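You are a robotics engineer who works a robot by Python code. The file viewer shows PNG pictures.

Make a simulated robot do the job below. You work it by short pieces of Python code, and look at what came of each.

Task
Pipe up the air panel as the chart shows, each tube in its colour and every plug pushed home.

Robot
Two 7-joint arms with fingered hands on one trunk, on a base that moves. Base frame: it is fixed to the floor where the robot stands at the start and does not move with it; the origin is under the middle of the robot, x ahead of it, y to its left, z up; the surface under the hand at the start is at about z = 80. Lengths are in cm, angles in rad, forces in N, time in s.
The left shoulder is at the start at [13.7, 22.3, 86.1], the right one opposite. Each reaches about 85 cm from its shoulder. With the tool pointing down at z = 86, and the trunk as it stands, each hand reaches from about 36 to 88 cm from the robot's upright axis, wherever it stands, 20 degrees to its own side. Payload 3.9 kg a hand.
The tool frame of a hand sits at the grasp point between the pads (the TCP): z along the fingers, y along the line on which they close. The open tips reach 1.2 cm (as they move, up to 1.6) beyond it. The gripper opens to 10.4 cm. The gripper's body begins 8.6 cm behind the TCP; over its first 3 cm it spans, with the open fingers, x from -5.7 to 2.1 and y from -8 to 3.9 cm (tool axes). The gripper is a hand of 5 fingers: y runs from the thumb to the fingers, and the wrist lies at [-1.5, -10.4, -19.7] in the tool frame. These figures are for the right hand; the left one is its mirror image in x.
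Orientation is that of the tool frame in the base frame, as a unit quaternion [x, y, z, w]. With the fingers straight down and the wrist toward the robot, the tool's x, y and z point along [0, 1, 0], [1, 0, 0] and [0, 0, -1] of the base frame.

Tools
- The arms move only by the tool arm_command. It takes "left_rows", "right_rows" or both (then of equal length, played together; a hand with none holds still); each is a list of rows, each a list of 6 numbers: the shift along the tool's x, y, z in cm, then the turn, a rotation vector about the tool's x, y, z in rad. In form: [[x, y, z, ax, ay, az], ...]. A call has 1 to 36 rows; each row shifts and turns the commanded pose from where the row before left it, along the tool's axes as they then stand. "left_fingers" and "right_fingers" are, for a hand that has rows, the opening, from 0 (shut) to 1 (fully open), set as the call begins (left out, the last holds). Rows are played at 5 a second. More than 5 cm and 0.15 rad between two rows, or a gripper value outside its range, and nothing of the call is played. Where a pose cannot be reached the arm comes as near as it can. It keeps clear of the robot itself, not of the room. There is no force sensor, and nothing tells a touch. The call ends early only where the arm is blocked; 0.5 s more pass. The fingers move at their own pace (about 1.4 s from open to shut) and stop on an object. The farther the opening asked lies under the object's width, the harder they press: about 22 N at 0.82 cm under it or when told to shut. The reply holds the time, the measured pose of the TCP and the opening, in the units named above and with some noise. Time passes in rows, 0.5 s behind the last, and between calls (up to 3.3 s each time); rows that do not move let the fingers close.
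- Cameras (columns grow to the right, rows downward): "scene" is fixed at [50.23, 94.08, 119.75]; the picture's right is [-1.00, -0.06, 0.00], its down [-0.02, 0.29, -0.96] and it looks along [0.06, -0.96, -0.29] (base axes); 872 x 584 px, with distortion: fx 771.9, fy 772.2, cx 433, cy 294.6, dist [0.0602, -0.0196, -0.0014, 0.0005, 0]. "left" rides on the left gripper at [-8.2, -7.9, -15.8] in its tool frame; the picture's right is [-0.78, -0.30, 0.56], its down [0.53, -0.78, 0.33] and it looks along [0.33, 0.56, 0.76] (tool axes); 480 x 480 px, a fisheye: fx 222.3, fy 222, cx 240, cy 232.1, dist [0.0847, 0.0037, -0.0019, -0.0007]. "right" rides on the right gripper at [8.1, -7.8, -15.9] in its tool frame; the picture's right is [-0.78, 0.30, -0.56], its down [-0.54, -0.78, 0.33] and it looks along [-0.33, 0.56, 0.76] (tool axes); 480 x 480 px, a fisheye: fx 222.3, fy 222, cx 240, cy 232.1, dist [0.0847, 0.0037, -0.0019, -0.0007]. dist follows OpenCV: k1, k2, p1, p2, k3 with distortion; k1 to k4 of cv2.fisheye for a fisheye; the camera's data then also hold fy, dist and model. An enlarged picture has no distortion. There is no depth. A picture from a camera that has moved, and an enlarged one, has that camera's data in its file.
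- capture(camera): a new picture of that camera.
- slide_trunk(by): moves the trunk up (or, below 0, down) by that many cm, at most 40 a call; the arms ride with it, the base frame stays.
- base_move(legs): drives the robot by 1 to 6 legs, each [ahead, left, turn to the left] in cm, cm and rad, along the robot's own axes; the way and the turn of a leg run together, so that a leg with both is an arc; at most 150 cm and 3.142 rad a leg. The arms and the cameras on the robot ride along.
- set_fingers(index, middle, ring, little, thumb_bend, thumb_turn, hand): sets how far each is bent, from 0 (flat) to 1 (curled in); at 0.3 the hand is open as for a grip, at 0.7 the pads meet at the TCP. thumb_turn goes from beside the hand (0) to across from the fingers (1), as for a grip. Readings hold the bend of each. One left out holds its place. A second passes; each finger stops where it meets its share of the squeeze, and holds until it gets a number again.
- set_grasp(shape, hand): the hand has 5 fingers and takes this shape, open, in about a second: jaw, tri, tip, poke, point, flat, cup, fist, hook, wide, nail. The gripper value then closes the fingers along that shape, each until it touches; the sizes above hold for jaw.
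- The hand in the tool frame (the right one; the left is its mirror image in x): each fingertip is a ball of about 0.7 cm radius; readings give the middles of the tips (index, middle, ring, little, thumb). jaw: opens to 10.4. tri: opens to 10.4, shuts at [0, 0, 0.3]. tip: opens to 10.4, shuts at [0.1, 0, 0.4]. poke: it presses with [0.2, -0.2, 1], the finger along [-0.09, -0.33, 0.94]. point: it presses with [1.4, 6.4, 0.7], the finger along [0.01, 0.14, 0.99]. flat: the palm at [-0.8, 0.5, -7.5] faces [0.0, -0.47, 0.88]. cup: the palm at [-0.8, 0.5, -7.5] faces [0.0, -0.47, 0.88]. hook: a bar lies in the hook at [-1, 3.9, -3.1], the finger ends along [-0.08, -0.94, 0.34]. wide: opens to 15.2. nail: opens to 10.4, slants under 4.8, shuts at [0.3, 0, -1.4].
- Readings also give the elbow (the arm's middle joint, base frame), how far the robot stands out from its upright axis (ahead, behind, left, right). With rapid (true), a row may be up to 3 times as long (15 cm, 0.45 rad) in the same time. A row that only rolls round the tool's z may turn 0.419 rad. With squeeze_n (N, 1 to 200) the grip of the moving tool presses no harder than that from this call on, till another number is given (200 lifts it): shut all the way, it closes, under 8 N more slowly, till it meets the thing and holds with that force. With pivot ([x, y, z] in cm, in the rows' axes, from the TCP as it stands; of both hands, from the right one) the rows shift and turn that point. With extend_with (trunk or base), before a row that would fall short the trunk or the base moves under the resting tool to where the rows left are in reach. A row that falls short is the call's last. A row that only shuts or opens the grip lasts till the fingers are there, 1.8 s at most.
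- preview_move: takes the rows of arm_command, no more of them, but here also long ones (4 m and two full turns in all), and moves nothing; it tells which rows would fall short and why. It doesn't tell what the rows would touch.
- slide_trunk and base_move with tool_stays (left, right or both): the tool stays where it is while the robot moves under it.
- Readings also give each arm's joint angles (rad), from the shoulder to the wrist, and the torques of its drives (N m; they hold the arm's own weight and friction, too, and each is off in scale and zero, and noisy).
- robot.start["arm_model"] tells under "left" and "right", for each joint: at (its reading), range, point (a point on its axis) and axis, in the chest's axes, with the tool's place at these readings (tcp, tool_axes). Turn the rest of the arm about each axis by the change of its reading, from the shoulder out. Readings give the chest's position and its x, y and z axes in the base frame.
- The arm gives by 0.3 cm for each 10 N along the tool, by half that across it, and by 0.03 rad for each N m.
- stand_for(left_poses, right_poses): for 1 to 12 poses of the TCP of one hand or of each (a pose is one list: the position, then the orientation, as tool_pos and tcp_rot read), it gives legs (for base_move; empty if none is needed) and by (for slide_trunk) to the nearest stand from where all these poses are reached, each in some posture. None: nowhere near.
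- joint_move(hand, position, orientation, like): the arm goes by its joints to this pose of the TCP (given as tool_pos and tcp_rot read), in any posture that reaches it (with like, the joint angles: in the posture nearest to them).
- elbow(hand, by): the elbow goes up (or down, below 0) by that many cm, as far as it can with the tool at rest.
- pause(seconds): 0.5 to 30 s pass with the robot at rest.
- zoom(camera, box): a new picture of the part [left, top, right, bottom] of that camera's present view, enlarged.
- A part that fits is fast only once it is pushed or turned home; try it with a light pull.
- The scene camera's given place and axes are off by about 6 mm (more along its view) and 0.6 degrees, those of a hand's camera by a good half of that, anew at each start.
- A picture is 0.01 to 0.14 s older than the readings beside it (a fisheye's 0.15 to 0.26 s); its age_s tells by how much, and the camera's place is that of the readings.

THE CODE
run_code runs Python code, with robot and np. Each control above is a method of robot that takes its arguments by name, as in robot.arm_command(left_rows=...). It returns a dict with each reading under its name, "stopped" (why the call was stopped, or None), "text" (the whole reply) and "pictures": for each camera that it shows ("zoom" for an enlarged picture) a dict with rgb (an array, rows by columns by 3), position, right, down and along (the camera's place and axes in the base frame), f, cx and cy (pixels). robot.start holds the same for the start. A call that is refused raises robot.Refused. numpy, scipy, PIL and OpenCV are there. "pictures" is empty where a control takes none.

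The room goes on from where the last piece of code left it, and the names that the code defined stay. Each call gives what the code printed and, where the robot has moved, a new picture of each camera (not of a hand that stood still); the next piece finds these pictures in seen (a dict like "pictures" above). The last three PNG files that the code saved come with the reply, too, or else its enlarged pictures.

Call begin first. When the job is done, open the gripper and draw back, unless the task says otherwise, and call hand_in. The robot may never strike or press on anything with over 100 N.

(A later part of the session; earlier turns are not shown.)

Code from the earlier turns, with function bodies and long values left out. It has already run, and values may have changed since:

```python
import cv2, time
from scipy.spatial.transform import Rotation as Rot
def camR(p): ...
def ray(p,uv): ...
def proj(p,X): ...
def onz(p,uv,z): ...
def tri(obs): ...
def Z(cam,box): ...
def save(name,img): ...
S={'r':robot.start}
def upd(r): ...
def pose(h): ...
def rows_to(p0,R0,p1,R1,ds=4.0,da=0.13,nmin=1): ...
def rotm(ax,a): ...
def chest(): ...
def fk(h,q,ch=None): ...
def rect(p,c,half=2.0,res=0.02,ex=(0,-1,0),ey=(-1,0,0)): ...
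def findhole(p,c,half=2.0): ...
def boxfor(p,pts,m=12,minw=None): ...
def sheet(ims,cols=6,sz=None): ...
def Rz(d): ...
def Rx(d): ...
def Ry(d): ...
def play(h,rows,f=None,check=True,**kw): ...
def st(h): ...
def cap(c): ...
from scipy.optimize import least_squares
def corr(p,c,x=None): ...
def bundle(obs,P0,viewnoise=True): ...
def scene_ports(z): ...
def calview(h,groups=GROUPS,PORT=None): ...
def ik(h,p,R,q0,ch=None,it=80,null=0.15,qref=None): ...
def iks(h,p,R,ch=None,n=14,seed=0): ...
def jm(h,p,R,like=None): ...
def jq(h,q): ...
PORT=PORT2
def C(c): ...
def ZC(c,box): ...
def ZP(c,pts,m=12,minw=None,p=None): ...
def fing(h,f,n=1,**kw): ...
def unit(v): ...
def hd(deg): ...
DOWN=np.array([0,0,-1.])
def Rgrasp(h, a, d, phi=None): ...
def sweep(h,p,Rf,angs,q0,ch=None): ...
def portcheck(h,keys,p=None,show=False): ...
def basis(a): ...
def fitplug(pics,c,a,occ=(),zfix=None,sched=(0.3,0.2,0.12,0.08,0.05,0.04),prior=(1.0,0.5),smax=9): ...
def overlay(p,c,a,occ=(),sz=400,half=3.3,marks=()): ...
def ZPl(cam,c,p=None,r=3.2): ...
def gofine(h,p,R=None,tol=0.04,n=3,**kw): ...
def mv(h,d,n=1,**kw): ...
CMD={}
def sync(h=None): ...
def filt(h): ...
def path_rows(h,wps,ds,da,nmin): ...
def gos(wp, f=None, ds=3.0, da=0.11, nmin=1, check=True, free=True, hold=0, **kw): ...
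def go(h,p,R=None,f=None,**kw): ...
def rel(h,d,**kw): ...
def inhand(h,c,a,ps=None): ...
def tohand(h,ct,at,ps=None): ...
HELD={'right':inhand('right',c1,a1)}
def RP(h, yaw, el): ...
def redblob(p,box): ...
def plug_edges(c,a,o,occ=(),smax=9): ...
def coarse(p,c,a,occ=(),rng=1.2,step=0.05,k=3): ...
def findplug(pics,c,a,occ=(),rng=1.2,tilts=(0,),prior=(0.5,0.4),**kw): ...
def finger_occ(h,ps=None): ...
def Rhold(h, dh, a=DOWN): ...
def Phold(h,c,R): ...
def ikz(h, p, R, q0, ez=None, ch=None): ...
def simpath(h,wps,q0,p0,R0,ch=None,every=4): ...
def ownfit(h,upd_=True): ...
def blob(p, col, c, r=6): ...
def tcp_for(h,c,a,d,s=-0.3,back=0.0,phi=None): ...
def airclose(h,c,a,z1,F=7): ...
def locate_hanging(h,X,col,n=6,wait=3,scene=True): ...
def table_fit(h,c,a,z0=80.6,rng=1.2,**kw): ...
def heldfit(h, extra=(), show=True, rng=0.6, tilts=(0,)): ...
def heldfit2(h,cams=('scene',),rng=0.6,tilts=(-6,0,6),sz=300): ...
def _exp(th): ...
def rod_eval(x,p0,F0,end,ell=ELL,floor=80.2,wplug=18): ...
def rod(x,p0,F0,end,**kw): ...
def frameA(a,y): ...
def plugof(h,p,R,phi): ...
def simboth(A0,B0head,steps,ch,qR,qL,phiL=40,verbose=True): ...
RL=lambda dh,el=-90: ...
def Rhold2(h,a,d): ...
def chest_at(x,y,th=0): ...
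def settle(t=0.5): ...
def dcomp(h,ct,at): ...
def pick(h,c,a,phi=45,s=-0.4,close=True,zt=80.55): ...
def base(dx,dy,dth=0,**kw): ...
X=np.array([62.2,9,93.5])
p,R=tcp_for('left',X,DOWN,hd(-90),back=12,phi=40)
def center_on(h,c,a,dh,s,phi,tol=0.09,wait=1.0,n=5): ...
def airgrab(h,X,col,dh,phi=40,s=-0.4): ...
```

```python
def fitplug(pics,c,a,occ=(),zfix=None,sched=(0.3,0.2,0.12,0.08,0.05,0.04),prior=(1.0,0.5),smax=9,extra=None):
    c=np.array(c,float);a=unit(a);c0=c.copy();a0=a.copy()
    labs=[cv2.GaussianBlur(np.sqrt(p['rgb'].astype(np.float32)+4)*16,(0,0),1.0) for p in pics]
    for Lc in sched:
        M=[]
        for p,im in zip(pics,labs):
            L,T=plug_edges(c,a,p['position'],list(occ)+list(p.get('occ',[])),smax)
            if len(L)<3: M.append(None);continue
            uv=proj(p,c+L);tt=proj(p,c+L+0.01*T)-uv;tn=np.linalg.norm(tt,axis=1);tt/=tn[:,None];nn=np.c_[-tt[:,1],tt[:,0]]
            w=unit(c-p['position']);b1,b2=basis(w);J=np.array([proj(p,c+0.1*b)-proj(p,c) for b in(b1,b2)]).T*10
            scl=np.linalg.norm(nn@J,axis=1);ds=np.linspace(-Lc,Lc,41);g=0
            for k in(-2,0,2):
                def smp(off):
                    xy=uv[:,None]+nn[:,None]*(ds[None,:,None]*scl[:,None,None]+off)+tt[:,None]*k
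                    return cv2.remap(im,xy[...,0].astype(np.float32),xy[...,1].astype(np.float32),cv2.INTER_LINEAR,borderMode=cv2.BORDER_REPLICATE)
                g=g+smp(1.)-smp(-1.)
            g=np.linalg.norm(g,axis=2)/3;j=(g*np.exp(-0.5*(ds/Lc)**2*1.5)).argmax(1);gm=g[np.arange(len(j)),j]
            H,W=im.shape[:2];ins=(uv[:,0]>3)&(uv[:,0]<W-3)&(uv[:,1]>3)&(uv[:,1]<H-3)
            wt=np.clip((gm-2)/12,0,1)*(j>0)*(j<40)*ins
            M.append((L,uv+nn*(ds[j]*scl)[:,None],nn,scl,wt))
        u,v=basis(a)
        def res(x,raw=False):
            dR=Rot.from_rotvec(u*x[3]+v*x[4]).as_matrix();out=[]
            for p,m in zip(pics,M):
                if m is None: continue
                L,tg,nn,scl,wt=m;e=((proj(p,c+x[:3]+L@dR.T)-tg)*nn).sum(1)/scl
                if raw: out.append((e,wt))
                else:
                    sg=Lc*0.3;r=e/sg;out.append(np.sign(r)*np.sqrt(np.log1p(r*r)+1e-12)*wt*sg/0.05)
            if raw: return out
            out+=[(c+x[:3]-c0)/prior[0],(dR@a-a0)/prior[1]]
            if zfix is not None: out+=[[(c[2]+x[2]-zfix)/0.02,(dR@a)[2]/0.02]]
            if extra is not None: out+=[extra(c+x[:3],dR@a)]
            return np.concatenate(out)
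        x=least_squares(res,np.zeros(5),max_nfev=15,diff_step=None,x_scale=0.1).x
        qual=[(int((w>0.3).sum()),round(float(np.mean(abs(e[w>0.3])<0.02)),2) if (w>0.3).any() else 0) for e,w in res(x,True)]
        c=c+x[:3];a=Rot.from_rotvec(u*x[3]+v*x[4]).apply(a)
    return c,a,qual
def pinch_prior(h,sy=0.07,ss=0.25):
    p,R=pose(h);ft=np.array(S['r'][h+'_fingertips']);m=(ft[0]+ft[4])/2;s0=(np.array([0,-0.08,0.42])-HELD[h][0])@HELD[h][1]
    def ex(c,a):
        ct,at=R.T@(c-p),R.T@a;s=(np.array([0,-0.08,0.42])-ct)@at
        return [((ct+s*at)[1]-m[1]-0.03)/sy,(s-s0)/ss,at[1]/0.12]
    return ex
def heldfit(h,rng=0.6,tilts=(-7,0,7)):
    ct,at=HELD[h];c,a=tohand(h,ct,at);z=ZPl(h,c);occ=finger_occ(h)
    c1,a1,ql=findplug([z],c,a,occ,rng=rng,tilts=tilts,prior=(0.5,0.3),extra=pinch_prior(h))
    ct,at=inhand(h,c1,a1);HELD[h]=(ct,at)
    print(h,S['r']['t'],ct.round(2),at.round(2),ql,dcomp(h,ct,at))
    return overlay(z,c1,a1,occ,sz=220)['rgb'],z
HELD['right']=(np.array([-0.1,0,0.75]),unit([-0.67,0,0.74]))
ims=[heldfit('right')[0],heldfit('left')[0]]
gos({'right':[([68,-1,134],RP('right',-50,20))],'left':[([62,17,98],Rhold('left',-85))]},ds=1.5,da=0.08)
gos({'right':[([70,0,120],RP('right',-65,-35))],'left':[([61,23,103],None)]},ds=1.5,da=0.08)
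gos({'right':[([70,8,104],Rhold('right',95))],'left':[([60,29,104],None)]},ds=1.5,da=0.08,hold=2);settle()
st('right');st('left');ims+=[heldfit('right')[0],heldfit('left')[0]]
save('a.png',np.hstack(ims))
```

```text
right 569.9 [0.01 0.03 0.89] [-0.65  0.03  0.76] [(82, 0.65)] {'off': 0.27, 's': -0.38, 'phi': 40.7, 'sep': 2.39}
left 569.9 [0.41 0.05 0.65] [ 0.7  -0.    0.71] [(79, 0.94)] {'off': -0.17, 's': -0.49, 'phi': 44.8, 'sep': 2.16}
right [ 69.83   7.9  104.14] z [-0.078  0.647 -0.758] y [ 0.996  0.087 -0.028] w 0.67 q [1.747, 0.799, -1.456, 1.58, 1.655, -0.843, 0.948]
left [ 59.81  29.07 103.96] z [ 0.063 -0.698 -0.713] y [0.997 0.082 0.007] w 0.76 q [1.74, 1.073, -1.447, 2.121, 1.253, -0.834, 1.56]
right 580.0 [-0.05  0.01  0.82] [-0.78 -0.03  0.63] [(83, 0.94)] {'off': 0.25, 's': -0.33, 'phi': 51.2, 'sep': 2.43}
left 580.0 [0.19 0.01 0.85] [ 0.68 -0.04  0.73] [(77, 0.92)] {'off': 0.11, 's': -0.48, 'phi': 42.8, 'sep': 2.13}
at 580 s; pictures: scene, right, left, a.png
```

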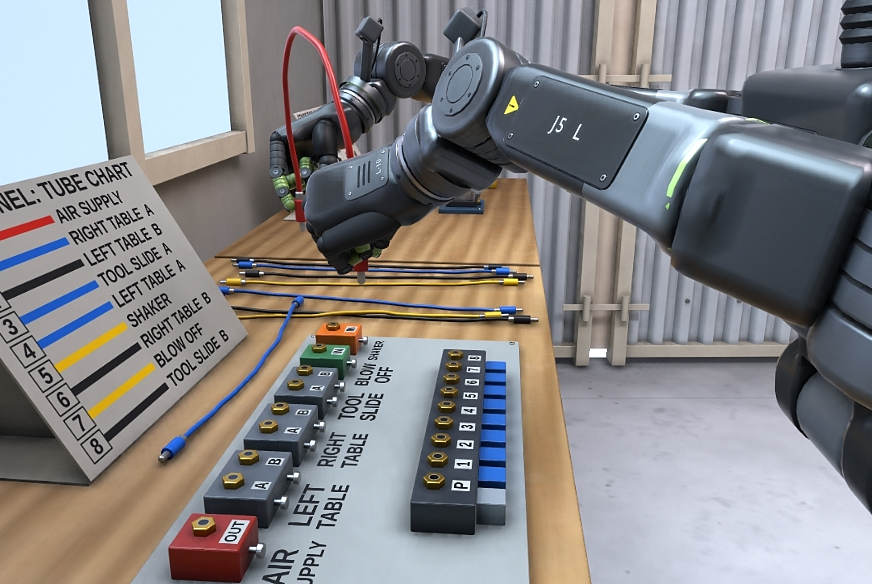

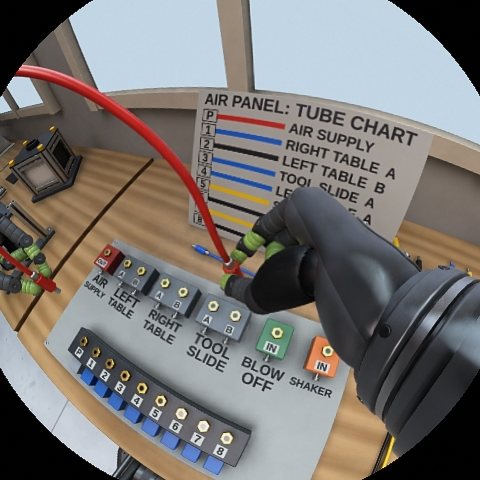

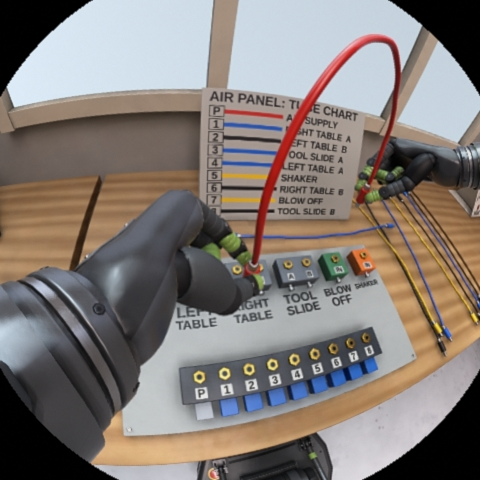

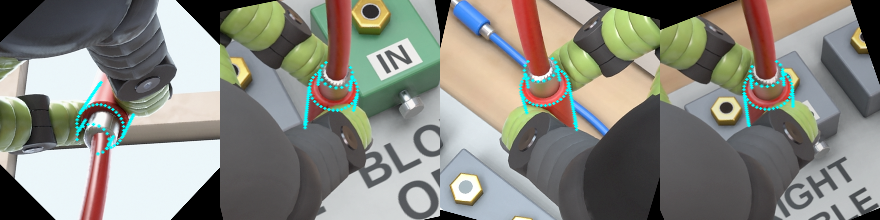

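```python
DONE=set()
def panelize(h,target,p=None,nmax=4,verbose=False):
    # camera shift (base frame) that puts the seen holes on their known places
    p=p or C(h);ks=[k for k in sorted(PORT,key=lambda k:np.linalg.norm(PORT[k]-target)) if k not in DONE and np.linalg.norm(proj(p,PORT[k])-[240,232])<200][:nmax]
    if not ks: return np.zeros(3),0,p
    z=ZP(h,[PORT[k] for k in ks],16,p=p);A=np.eye(3)/0.25**2;b=np.zeros(3);n=0;ds=[]
    for k in ks:
        X,s,rad,e,v=findhole(z,PORT[k],1.3)
        if s>0.2 and 0.37<rad<0.45 and e<0.015 and np.linalg.norm(X-PORT[k])<0.6:
            d=unit(X-z['position']);M=(np.eye(3)-np.outer(d,d))/(0.02+0.002*np.linalg.norm(PORT[k]-target))**2;A+=M;b+=M@(PORT[k]-X);n+=1;ds.append(k)
    dl=np.linalg.solve(A,b)
    if verbose: print('  ',h,'shift',dl,ds)
    return dl,n,p
def shifted(z,dl): q=dict(z);q['position']=z['position']+dl;return q
def other(h): return 'left' if h=='right' else 'right'
def measure(h,k,cams=None,rng=0.6,smax=9,sz=260,tilts=(-6,0,6)):
    cams=cams or[other(h),'scene',h]
    c,a=tohand(h,*HELD[h]);pics=[];dlh=np.zeros(3)
    for cam in cams:
        if cam=='scene': pics.append(ZPl(cam,c));continue
        dl,n,p=panelize(cam,PORT[k],verbose=True);pics.append(shifted(ZPl(cam,c,p),dl))
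        if cam==h: dlh=dl
    occ=[(o+dlh,r) for o,r in finger_occ(h)];ex0=pinch_prior(h,sy=0.15,ss=0.4)
    c1,a1,ql=findplug(pics,c+dlh,a,occ,rng=rng,tilts=tilts,prior=(0.5,0.3),smax=smax,extra=lambda c,a:ex0(c-dlh,a))
    HELD[h]=inhand(h,c1-dlh,a1);tip=c1+2.6*a1
    print(S['r']['t'],'tip-port',(tip-PORT[k]).round(2),'axis',a1.round(3),ql,dcomp(h,*HELD[h]))
    return dict(c=c1,a=a1,tip=tip,dl=dlh,ql=ql,im=np.hstack([overlay(q,c1,a1,occ,sz=sz,half=3.8,marks=[PORT[k]])['rgb'] for q in pics]),pics=pics)
def above(h,k,dh,gap,dl=np.zeros(3)):
    R=Rhold(h,dh);return Phold(h,PORT[k]+[0,0,2.6+gap]-dl,R),R
pL,RL_=above('left','P',-90,1.5)
gos({'left':[(pL+[0,0,6],RL_),(pL,RL_)],'right':[([70,22,96],Rhold('right',100))]},ds=1.5,hold=2);settle();st('left');st('right')
m=measure('left','P',sz=330);save('a.png',m['im'])
```

```text
left [53.08 34.92 89.34] z [ 0.04  -0.682 -0.73 ] y [0.999 0.006 0.049] w 0.77 q [1.403, 1.374, -1.613, 2.278, 0.895, -0.443, 1.482]
right [70.11 22.   95.98] z [-0.11   0.772 -0.626] y [0.986 0.166 0.031] w 0.67 q [1.555, 0.545, -1.527, 1.513, 1.454, -0.48, 1.119]
   right shift [-0.096 -0.1    0.057] ['P', '1', 'LA', 'LB']
   left shift [-0.029  0.001  0.051] ['1', '2', '3']
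views disagree [0.057, 0.166, 0.145]
584.3 tip-port [0.16 0.03 1.31] axis [ 0.026 -0.004 -1.   ] [(112, 0.93), (12, 0.83), (67, 0.93)] {'off': -0.1, 's': -0.68, 'phi': 42.8, 'sep': 2.13}
at 584 s; pictures: scene, right, left, a.png
```

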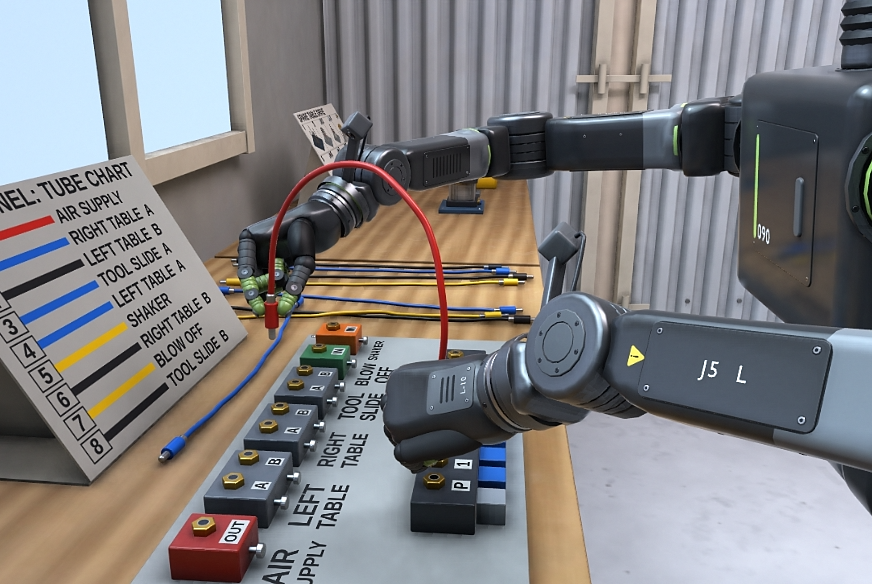

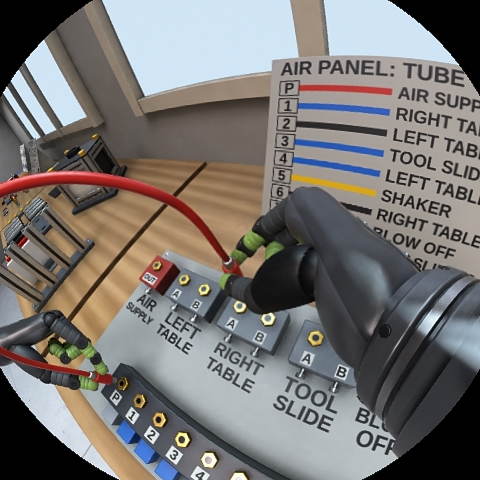

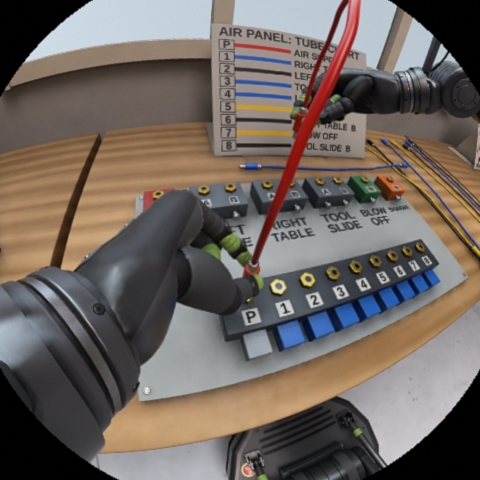

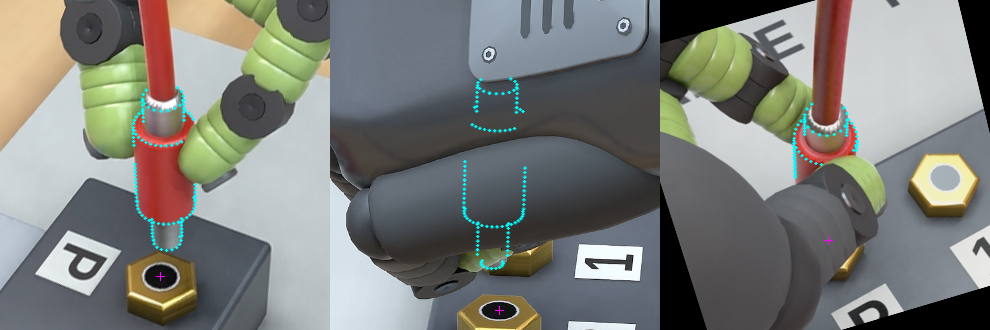

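```python
def align(h,k,m,gap,gain=1.0,rot=True,**kw):
    # move so that the pin stands upright with its tip 'gap' above the port
    e=PORT[k]+[0,0,gap]-m['tip'];assert np.linalg.norm(e[:2])<1.2 and abs(e[2])<4,e
    p,R=pose(h);Rn=CMD[h]['R'];dR=np.eye(3)
    if rot and np.hypot(*m['a'][:2])>0.03: dR=Rot.from_rotvec(np.cross(m['a'],DOWN)).as_matrix();Rn=dR@Rn
    arm=m['tip']-m['dl']-p;goal=p+e+arm-dR@arm
    go(h,CMD[h]['p']+gain*(goal-p)+ (1-gain)*0 if False else goal,Rn,ds=0.4,hold=2,**kw);settle();print('  reached within',(pose(h)[0]-goal).round(2))
    return goal
g=align('left','P',m,0.35)
m=measure('left','P',cams=['right','left'],sz=330);save('a.png',m['im'])
```

```text
reached within [ 0.1  -0.1   0.01]
   right shift [-0.092 -0.096  0.04 ] ['1', 'LA', 'LB']
   left shift [-0.118  0.104 -0.016] ['1', '2', '3']
585.8 tip-port [ 0.21 -0.19  0.38] axis [ 0.031 -0.005 -1.   ] [(114, 0.96), (79, 0.89)] {'off': 0.08, 's': -0.61, 'phi': 42.8, 'sep': 2.13}
at 586 s; pictures: scene, left, a.png
```

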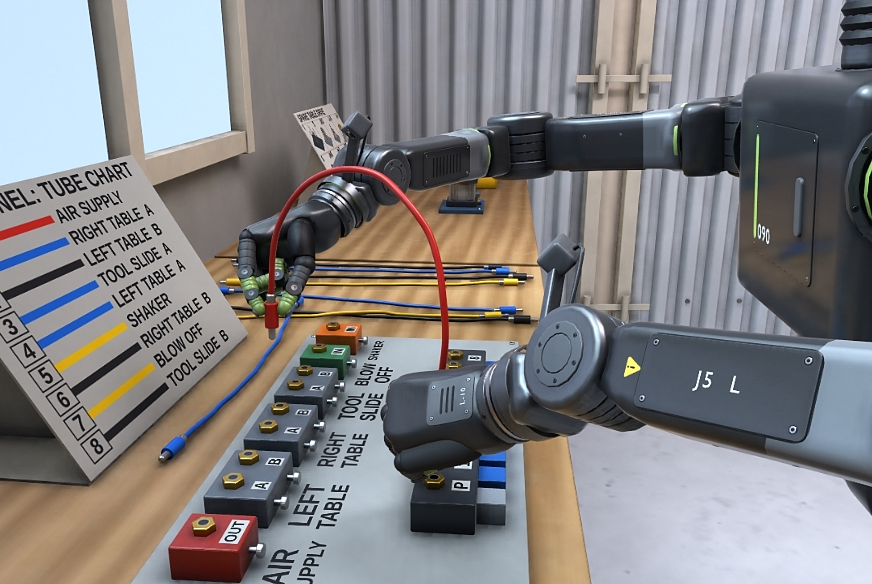

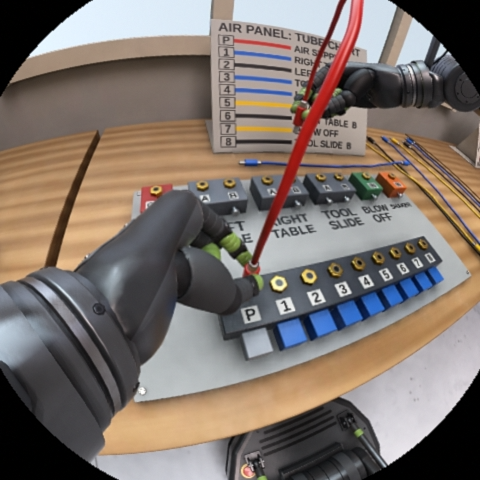

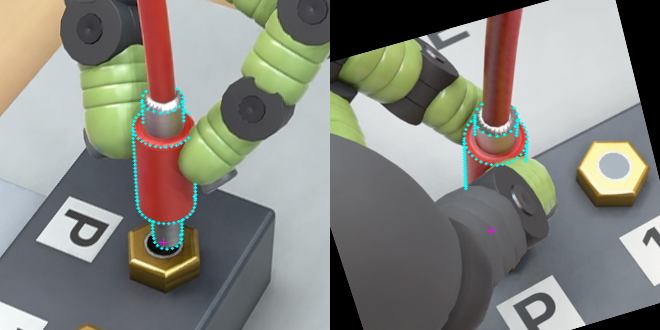

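```python
def servo(h,k,m,cams,gap=0.2,tol=0.09,n=6):
    for i in range(n):
        e=PORT[k]+[0,0,gap]-m['tip'];assert np.linalg.norm(e)<1.0,e
        if np.hypot(*e[:2])<tol and abs(e[2])<0.2: return m,True
        rel(h,0.75*e,ds=0.2,hold=2,free=False);settle();m=measure(h,k,cams,rng=0.4,tilts=(0,))
    return m,np.hypot(*(PORT[k]-m['tip'])[:2])<tol
cams=['right','left']
m,ok=servo('left','P',m,cams);ims=[m['im']]
if ok:
    rel('left',[0,0,-0.75],ds=0.15,hold=2,free=False);settle();m=measure('left','P',cams,rng=0.5,smax=1.9,tilts=(0,));ims.append(m['im']);print(pose('left')[0]-CMD['left']['p'])
save('a.png',np.hstack(ims))
```

```text
right shift [-0.095 -0.108  0.04 ] ['P', '1', 'LA', 'LB']
   left shift [-0.052  0.081 -0.009] ['1', '2', '3']
587.3 tip-port [ 0.02 -0.01  0.29] axis [ 0.026 -0.003 -1.   ] [(115, 0.96), (74, 0.93)] {'off': 0.12, 's': -0.69, 'phi': 42.9, 'sep': 2.13}
   right shift [-0.089 -0.103  0.037] ['1', 'LA', 'LB']
   left shift [ 0.028  0.017 -0.081] ['1', '2', '3']
589.3 tip-port [ 0.01 -0.03 -0.34] axis [ 0.03   0.014 -0.999] [(92, 0.96), (76, 0.91)] {'off': 0.01, 's': -0.56, 'phi': 43.8, 'sep': 2.13}
[ 0.03  -0.093  0.188]
at 589 s; pictures: scene, left, a.png
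```

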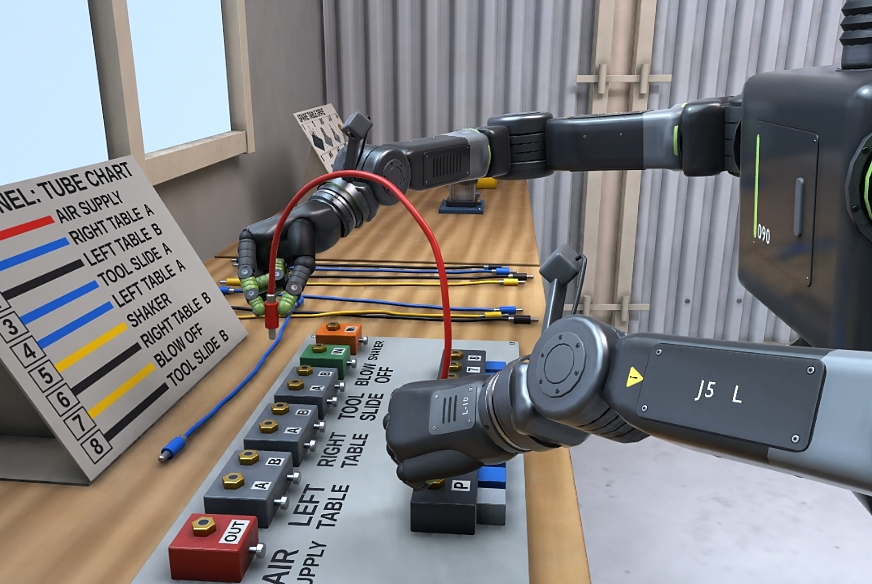

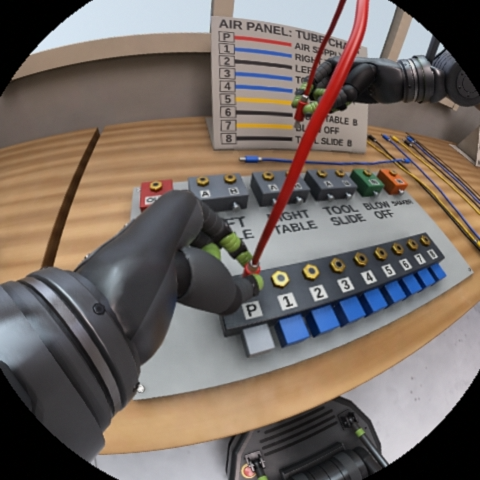

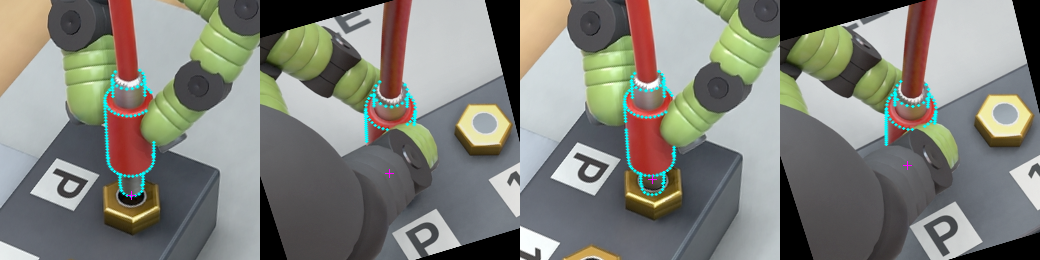

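```python
ims=[]
for i in range(4):
    rel('left',[0,0,-0.35],ds=0.15,hold=2,free=False);settle();m=measure('left','P',cams,rng=0.5,smax=1.35,tilts=(0,));print('   lag',(pose('left')[0]-CMD['left']['p']).round(2),S['r']['left_fingertips'][0],S['r']['left_fingertips'][4])
    ims.append(overlay(m['pics'][0],PORT['P']+[0,0,1.2],None,sz=240,half=2.6)['rgb'])
    if m['tip'][2]-PORT['P'][2]<-1.27: break
save('a.png',np.hstack(ims))
```

```text
right shift [-0.091 -0.104  0.069] ['P', '1', 'LA', 'LB']
   left shift [-0.121  0.013 -0.031] ['1', '2', '3']
590.9 tip-port [ 0.02 -0.04 -0.61] axis [ 0.035 -0.006 -0.999] [(90, 0.97), (79, 0.91)] {'off': -0.04, 's': -0.66, 'phi': 42.7, 'sep': 2.13}
   lag [ 0.05 -0.09  0.32] [-0.09, 1.07, 0.33] [-0.02, -1.06, 0.37]
   right shift [-0.095 -0.102  0.038] ['1', 'LA', 'LB']
   left shift [-0.14  -0.106 -0.039] ['1', '2', '3']
592.5 tip-port [ 0.02 -0.01 -0.79] axis [ 0.045  0.    -0.999] [(91, 0.97), (79, 0.84)] {'off': -0.05, 's': -0.67, 'phi': 43.1, 'sep': 2.13}
   lag [-0.01  0.03  0.5 ] [-0.09, 1.07, 0.33] [-0.02, -1.06, 0.37]
   right shift [-0.093 -0.097  0.037] ['1', 'LA', 'LB']
   left shift [-0.122  0.091 -0.037] ['1', '2', '3']
594.2 tip-port [ 0.02 -0.03 -0.89] axis [ 0.044  0.013 -0.999] [(98, 0.99), (76, 0.92)] {'off': 0.21, 's': -0.47, 'phi': 43.9, 'sep': 2.23}
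   lag [-0.01  0.04  0.55] [-0.09, 1.07, 0.33] [-0.11, -1.16, 0.31]
   right shift [-0.098 -0.1    0.036] ['1', 'LA', 'LB']
   left shift [-0.132  0.061  0.006] ['1', '2', '3']
595.8 tip-port [ 0.08 -0.09 -1.25] axis [ 0.053  0.005 -0.999] [(96, 0.92), (76, 0.89)] {'off': 0.14, 's': -0.41, 'phi': 43.3, 'sep': 2.23}
   lag [-0.1  -0.04  0.43] [-0.09, 1.07, 0.33] [-0.11, -1.16, 0.31]
at 596 s; pictures: scene, left, a.png
```

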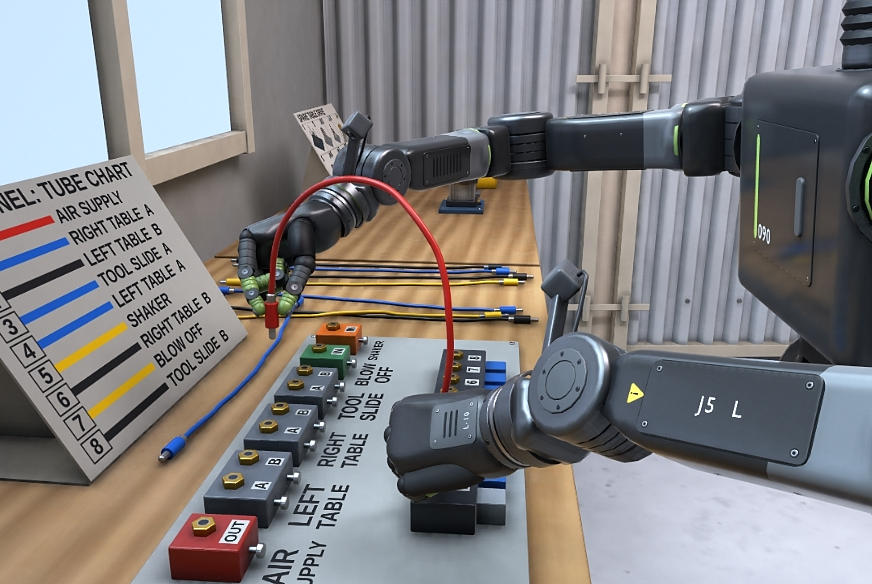

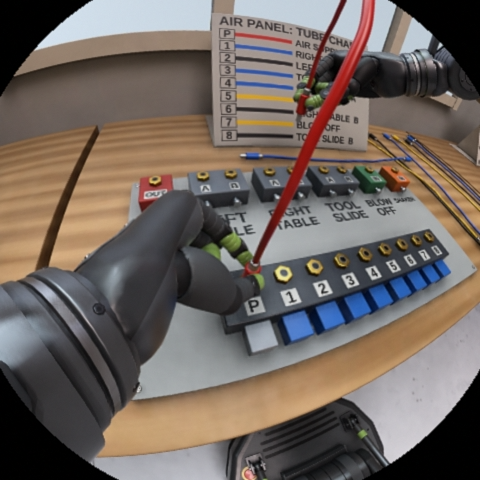

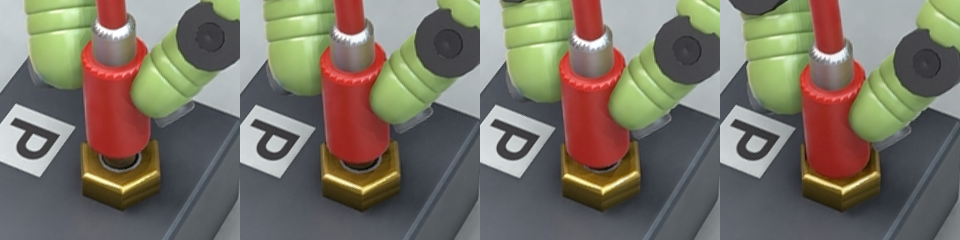

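```python
ims=[]
for dz in(-0.3,1.2):
    rel('left',[0,0,dz],ds=0.15 if dz<0 else 0.3,hold=2,free=False);settle();m=measure('left','P',cams,rng=0.5,smax=1.35,tilts=(0,));print('   lag',(pose('left')[0]-CMD['left']['p']).round(2),S['r']['left_fingertips'][0],S['r']['left_fingertips'][4])
    ims.append(overlay(m['pics'][0],PORT['P']+[0,0,1.2],None,sz=240,half=2.6)['rgb'])
ims.append(heldfit('right')[0].repeat(2,0).repeat(2,1)[100:340,100:340])
save('a.png',np.hstack(ims))
```

```text
right shift [ 0.02  -0.05   0.003] ['1', 'LA', 'LB']
   left shift [-0.079  0.085 -0.034] ['1', '2', '3']
597.2 tip-port [ 0.06 -0.07 -1.31] axis [ 0.042  0.004 -0.999] [(96, 0.9), (79, 0.94)] {'off': 0.19, 's': -0.44, 'phi': 43.3, 'sep': 2.23}
   lag [ 0.05 -0.    0.75] [-0.09, 1.07, 0.33] [-0.11, -1.16, 0.31]
   right shift [-0.017 -0.137 -0.064] ['1', 'LA', 'LB']
   left shift [-0.151 -0.034  0.004] ['1', '2', '3']
599.2 tip-port [ 0.07 -0.05 -1.29] axis [ 0.066 -0.011 -0.998] [(91, 0.93), (79, 0.94)] {'off': -0.1, 's': -0.77, 'phi': 42.1, 'sep': 2.17}
   lag [-0.01 -0.09 -0.15] [-0.09, 1.07, 0.33] [0.06, -1.1, 0.28]
right 599.2 [-0.12 -0.05  0.82] [-0.79 -0.05  0.6 ] [(81, 0.95)] {'off': 0.22, 's': -0.37, 'phi': 52.8, 'sep': 2.36}
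at 599 s; pictures: scene, a.png
```

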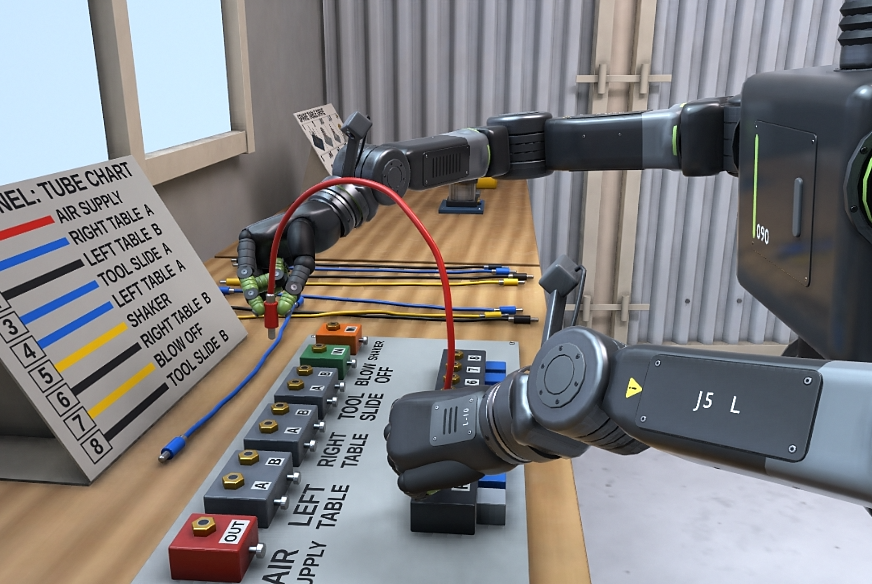

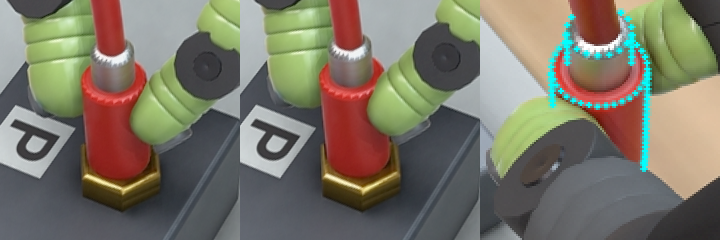

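```python
def release(h,k,dh,back=5,up=3):
    go(h,pose(h)[0],ds=0.3,free=False);fing(h,0.22,2);del HELD[h];DONE.add(k)
    rel(h,-hd(dh)*1.5+[0,0,0.8],ds=0.6,free=False);rel(h,-hd(dh)*(back-1.5)+[0,0,up],ds=1.5)
release('left','P',-90)
pR,RR_=above('right','AS',95,1.5)
gos({'left':[([54,54,96],Rgrasp('left',DOWN,hd(-75),40))],'right':[(pR+[0,-2,6],RR_),(pR,RR_)]},ds=1.5,hold=2);settle();st('left');st('right')
m=measure('right','AS',sz=330);save('a.png',m['im'])
```

```text
left [53.95 54.06 95.92] z [ 0.169 -0.62  -0.766] y [0.966 0.26  0.002] w 2.23 q [1.576, 1.733, -1.499, 2.086, 1.689, -0.637, 0.796]
right [71.24 42.09 89.13] z [-0.036  0.796 -0.604] y [0.995 0.082 0.048] w 0.67 q [1.41, -0.03, -1.522, 1.063, 0.848, -0.445, 1.63]
   left shift [-0.079  0.019  0.042] ['AS', 'LA', 'LB', 'RA']
   right shift [-0.002 -0.152 -0.015] ['LA']
608.2 tip-port [0.39 0.19 1.37] axis [ 0.053  0.057 -0.997] [(120, 0.95), (127, 0.94), (83, 0.9)] {'off': 0.29, 's': -0.43, 'phi': 49.8, 'sep': 2.36}
at 608 s; pictures: scene, right, left, a.png
```

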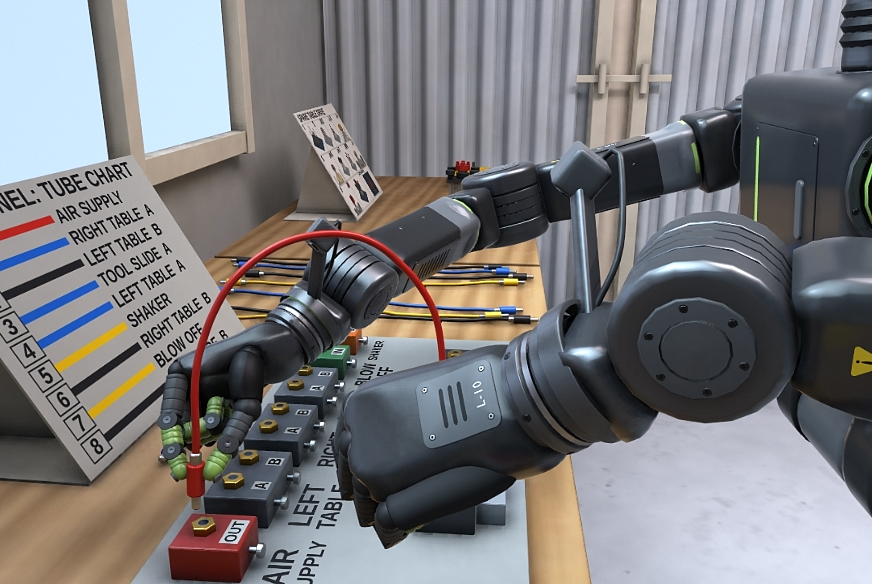

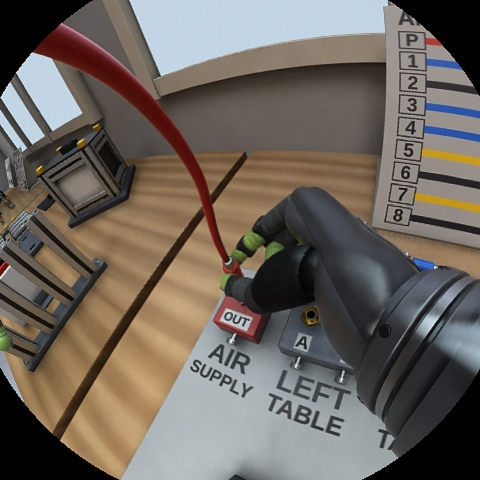

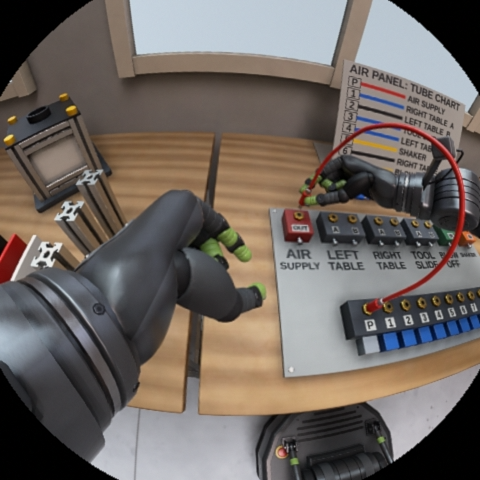

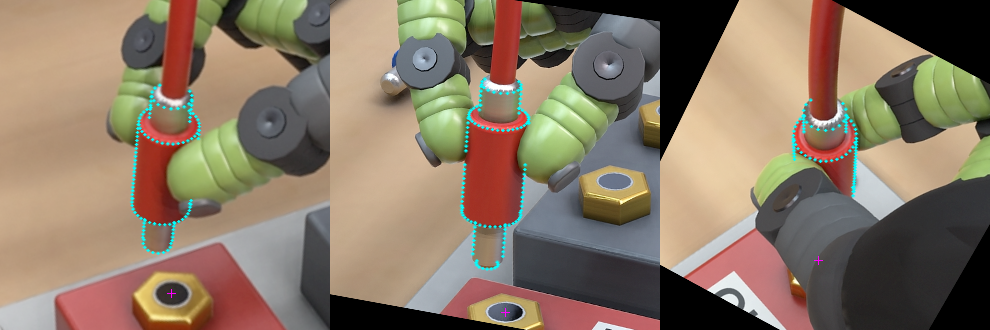

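```python
def dip(h,k,m,cams,tries=3):
    for t in range(tries):
        m,ok=servo(h,k,m,cams)
        if not ok: return m,False
        dz=m['tip'][2]-PORT[k][2]+0.5
        rel(h,[0,0,-dz],ds=0.15,hold=2,free=False);settle();m=measure(h,k,cams,rng=0.5,smax=2.0,tilts=(0,));e=m['tip']-PORT[k]
        if e[2]<-0.22 and np.hypot(*e[:2])<0.16: return m,True
        print('not in');rel(h,[0,0,0.6],ds=0.2,hold=2,free=False);settle();m=measure(h,k,cams,rng=0.5,tilts=(-6,0,6))
    return m,False
def push(h,k,m,cams):
    depth=lambda m:PORT[k][2]-m['tip'][2]
    step=1.3-depth(m)+0.55
    for i in range(4):
        rel(h,[0,0,-step],ds=0.15,hold=2,free=False);settle();m=measure(h,k,cams,rng=0.6,smax=1.35,tilts=(0,));lag=pose(h)[0]-CMD[h]['p'];print('   lag',lag.round(2))
        if depth(m)>1.22 or lag[2]>1.0: break
        step=0.3
    if depth(m)<1.2: return m,False
    rel(h,[0,0,lag[2]+0.5],ds=0.3,hold=2,free=False);settle();m=measure(h,k,cams,rng=0.5,smax=1.35,tilts=(0,));print('   pull lag',(pose(h)[0]-CMD[h]['p']).round(2))
    return m,depth(m)>1.2
def insert(h,k,m,cams):
    align(h,k,m,0.4);m=measure(h,k,cams,rng=0.5)
    m,ok=dip(h,k,m,cams)
    if ok: m,ok=push(h,k,m,cams)
    save('a.png',m['im']);print('HOME' if ok else 'NOT home');return m,ok
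_pz=panelize
def panelize(h,target,p=None,nmax=4,verbose=False): return _pz(h,target,p,nmax,False)
m,ok=insert('right','AS',m,['left','scene','right'])
```

```text
reached within [0.04 0.   0.02]
609.8 tip-port [0.04 0.04 0.34] axis [-0.025  0.011 -1.   ] [(116, 0.97), (126, 0.87), (83, 0.94)] {'off': 0.24, 's': -0.53, 'phi': 48.9, 'sep': 2.36}
612.0 tip-port [ 0.01 -0.06 -0.41] axis [-0.034  0.015 -0.999] [(98, 0.96), (105, 0.93), (72, 0.81)] {'off': 0.14, 's': -0.48, 'phi': 48.7, 'sep': 2.27}
views disagree [0.127, 0.059, 0.176]
615.2 tip-port [-0.03  0.01 -1.25] axis [-0.033  0.007 -0.999] [(95, 0.97), (101, 0.93), (72, 0.74)] {'off': 0.16, 's': -0.29, 'phi': 49.4, 'sep': 2.33}
   lag [-0.03 -0.03  0.47]
617.4 tip-port [ 0.   -0.02 -1.24] axis [ 0.002  0.05  -0.999] [(99, 0.93), (97, 0.85), (75, 0.88)] {'off': 0.02, 's': -0.74, 'phi': 47.0, 'sep': 2.08}
   pull lag [-0.15 -0.02 -0.02]
HOME
at 617 s; pictures: scene, right, a.png
```

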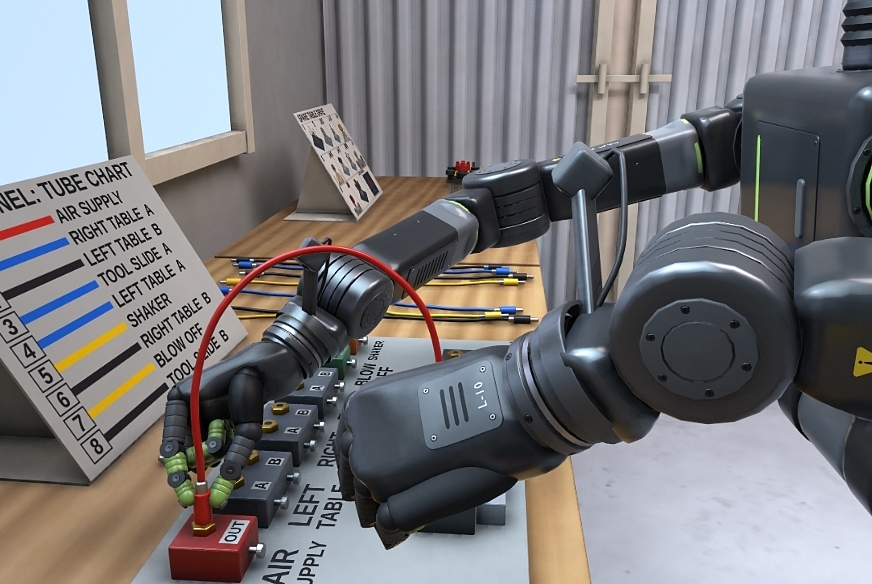

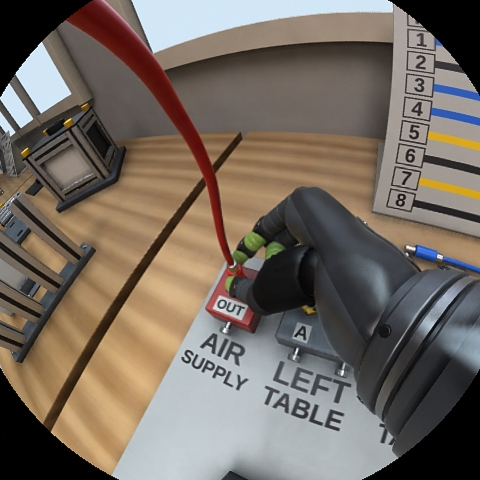

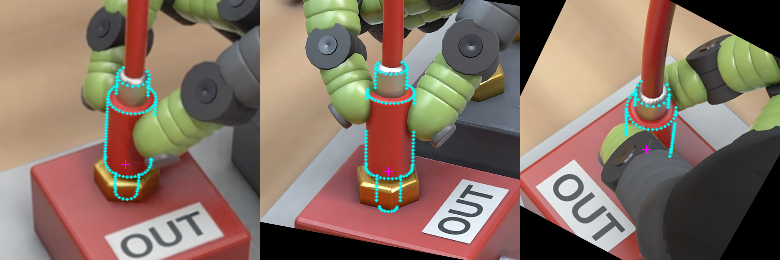

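```python
cams=['left','scene','right'];h='right';k='AS'
for dz in(-1.3,1.6):
    rel(h,[0,0,dz],ds=0.2 if dz<0 else 0.3,hold=2,free=False);settle();m=measure(h,k,cams,rng=0.5,smax=1.35,tilts=(0,));print('   lag',(pose(h)[0]-CMD[h]['p']).round(2))
save('a.png',m['im'])
```

```text
620.1 tip-port [-0.03 -0.   -1.35] axis [-0.037  0.017 -0.999] [(94, 0.96), (99, 0.84), (77, 0.84)] {'off': 0.23, 's': -0.38, 'phi': 49.0, 'sep': 2.1}
   lag [-0.04 -0.15  0.78]
622.4 tip-port [-0.09  0.18 -1.01] axis [-0.05   0.043 -0.998] [(90, 0.88), (99, 0.84), (74, 0.82)] {'off': 0.2, 's': -0.65, 'phi': 46.8, 'sep': 2.15}
   lag [-0.06  0.13 -0.18]
at 622 s; pictures: scene, a.png
```

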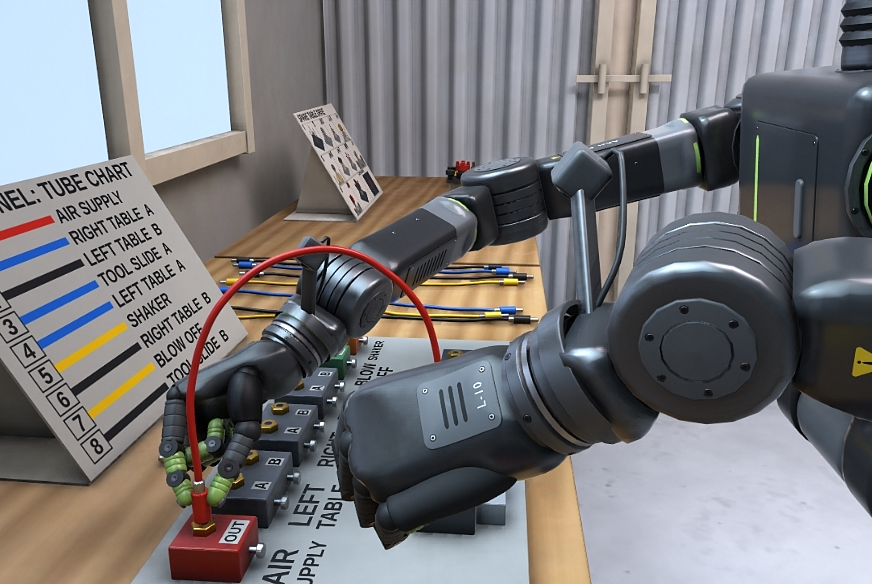

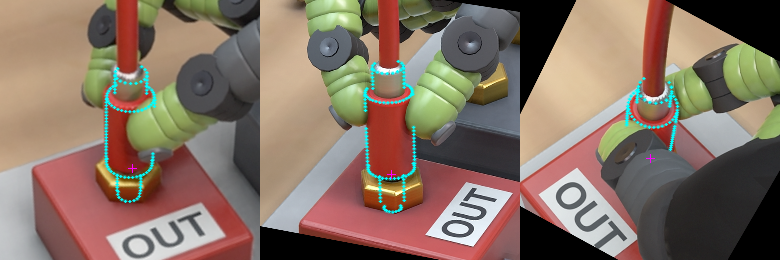

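```python
def seat(k,pics,occ=(),sz=400,d0=1.25):
    # depth of a plug that stands in port k
    best=None
    def ex(c,a):
        s=(PORT[k][2]-c[2])/a[2];return list(((c+s*a)-PORT[k])[:2]/0.02)+list(a[:2]/0.06)
    for d in(d0,d0-0.2,d0-0.45):
        c,a,ql=fitplug(pics,PORT[k]+[0,0,2.6-d],DOWN,occ,sched=(0.15,0.1,0.07,0.05,0.04),prior=(1,1),smax=1.35,extra=ex);s=sum(n*f for n,f in ql)
        if best is None or s>best[0]: best=(s,c,a,ql)
    s,c,a,ql=best;dep=PORT[k][2]-(c+2.6*a)[2];print(k,'depth %.2f'%dep,a.round(3),ql)
    return dep,np.hstack([overlay(q,PORT[k]+[0,0,1.5],None,sz=sz,half=2.6,marks=[c+1.25*a+0.69*unit(np.cross(a,np.cross(q['position']-c,a))),c-1.24*a+0.69*unit(np.cross(a,np.cross(q['position']-c,a)))])['rgb'] for q in pics])
d,im=seat('AS',m['pics'][:2],finger_occ('right'),sz=450);save('a.png',im)
```

```text
AS depth 0.94 [-0.015 -0.034 -0.999] [(88, 0.85), (97, 0.79)]
at 622 s; pictures: a.png
```

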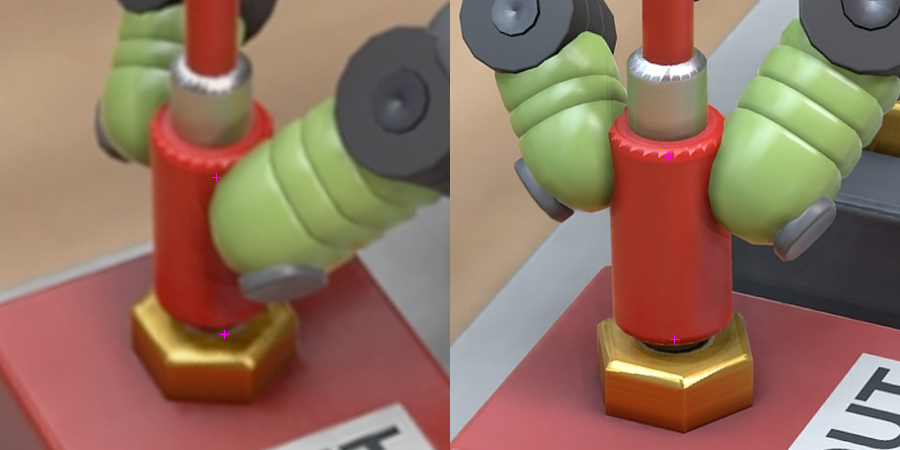

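```python
def seatcheck(k,cams,h=None,sz=260):
    pics=[]
    for cam in cams:
        c=PORT[k]+[0,0,1.3]
        if cam=='scene': pics.append(ZPl(cam,c));continue
        dl,n,p=panelize(cam,PORT[k]);pics.append(shifted(ZPl(cam,c,p),dl))
    return seat(k,pics,finger_occ(h) if h else(),sz)
ims=[]
for dz in(-0.6,-0.9):
    rel(h,[0,0,dz],ds=0.2,hold=2,free=False);settle();d,im=seatcheck('AS',['scene'],h);ims.append(im);print('   lag',(pose(h)[0]-CMD[h]['p']).round(2))
lag=pose(h)[0]-CMD[h]['p'];rel(h,[0,0,lag[2]-0.1],ds=0.3,hold=1,free=False);settle();d,im=seatcheck('AS',['scene'],h);ims.append(im);print('   lag',(pose(h)[0]-CMD[h]['p']).round(2))
save('a.png',np.hstack(ims))
```

```text
AS depth 1.08 [-0.05   0.009 -0.999] [(96, 0.93)]
   lag [-0.05  0.08  0.27]
AS depth 1.35 [-0.068  0.021 -0.997] [(97, 0.88)]
   lag [-0.12 -0.06  0.79]
AS depth 1.35 [-0.055  0.034 -0.998] [(96, 0.9)]
   lag [-0.11 -0.04  0.24]
at 628 s; pictures: scene, right, a.png
```

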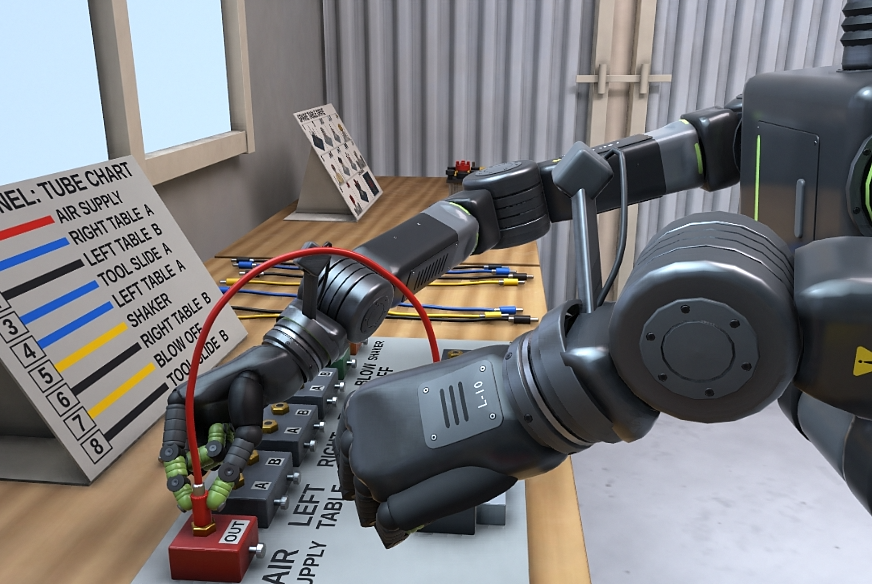

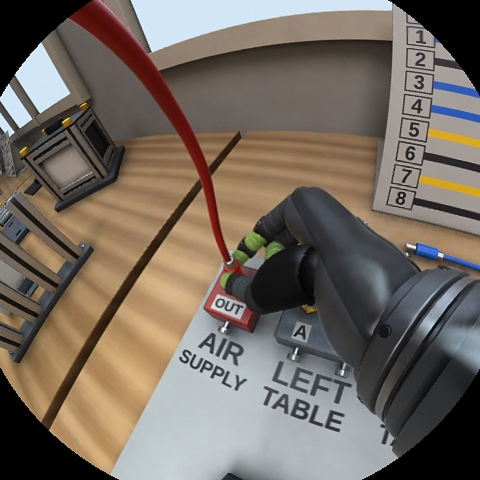

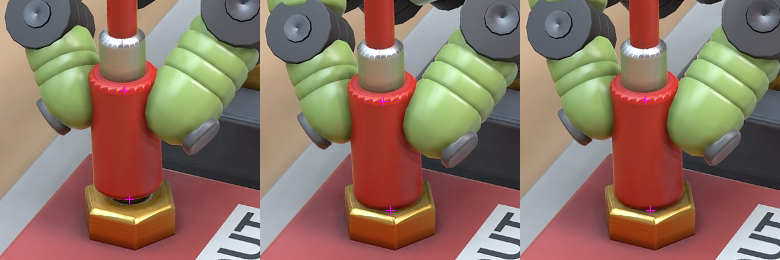

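```python
def release(h,k,dh,back=5,up=3):
    fing(h,0.22,2);del HELD[h];DONE.add(k)
    rel(h,-hd(dh)*1.5+[0,0,1.0],ds=0.6,free=False);rel(h,-hd(dh)*(back-1.5)+[0,0,up],ds=1.5)
release('right','AS',95)
gos({'right':[([70,18,98],Rgrasp('right',DOWN,hd(95),40))],'left':[([50,50,108],None)]},ds=2,hold=1);settle()
d1,i1=seatcheck('AS',['scene','left']);d2,i2=seatcheck('P',['right','left']);save('a.png',np.hstack([i1,i2]))
```

```text
AS depth 1.31 [-0.039  0.015 -0.999] [(115, 0.86), (115, 0.96)]
P depth 1.28 [ 0.026  0.017 -1.   ] [(115, 0.92), (116, 0.94)]
at 635 s; pictures: scene, right, left, a.png
```

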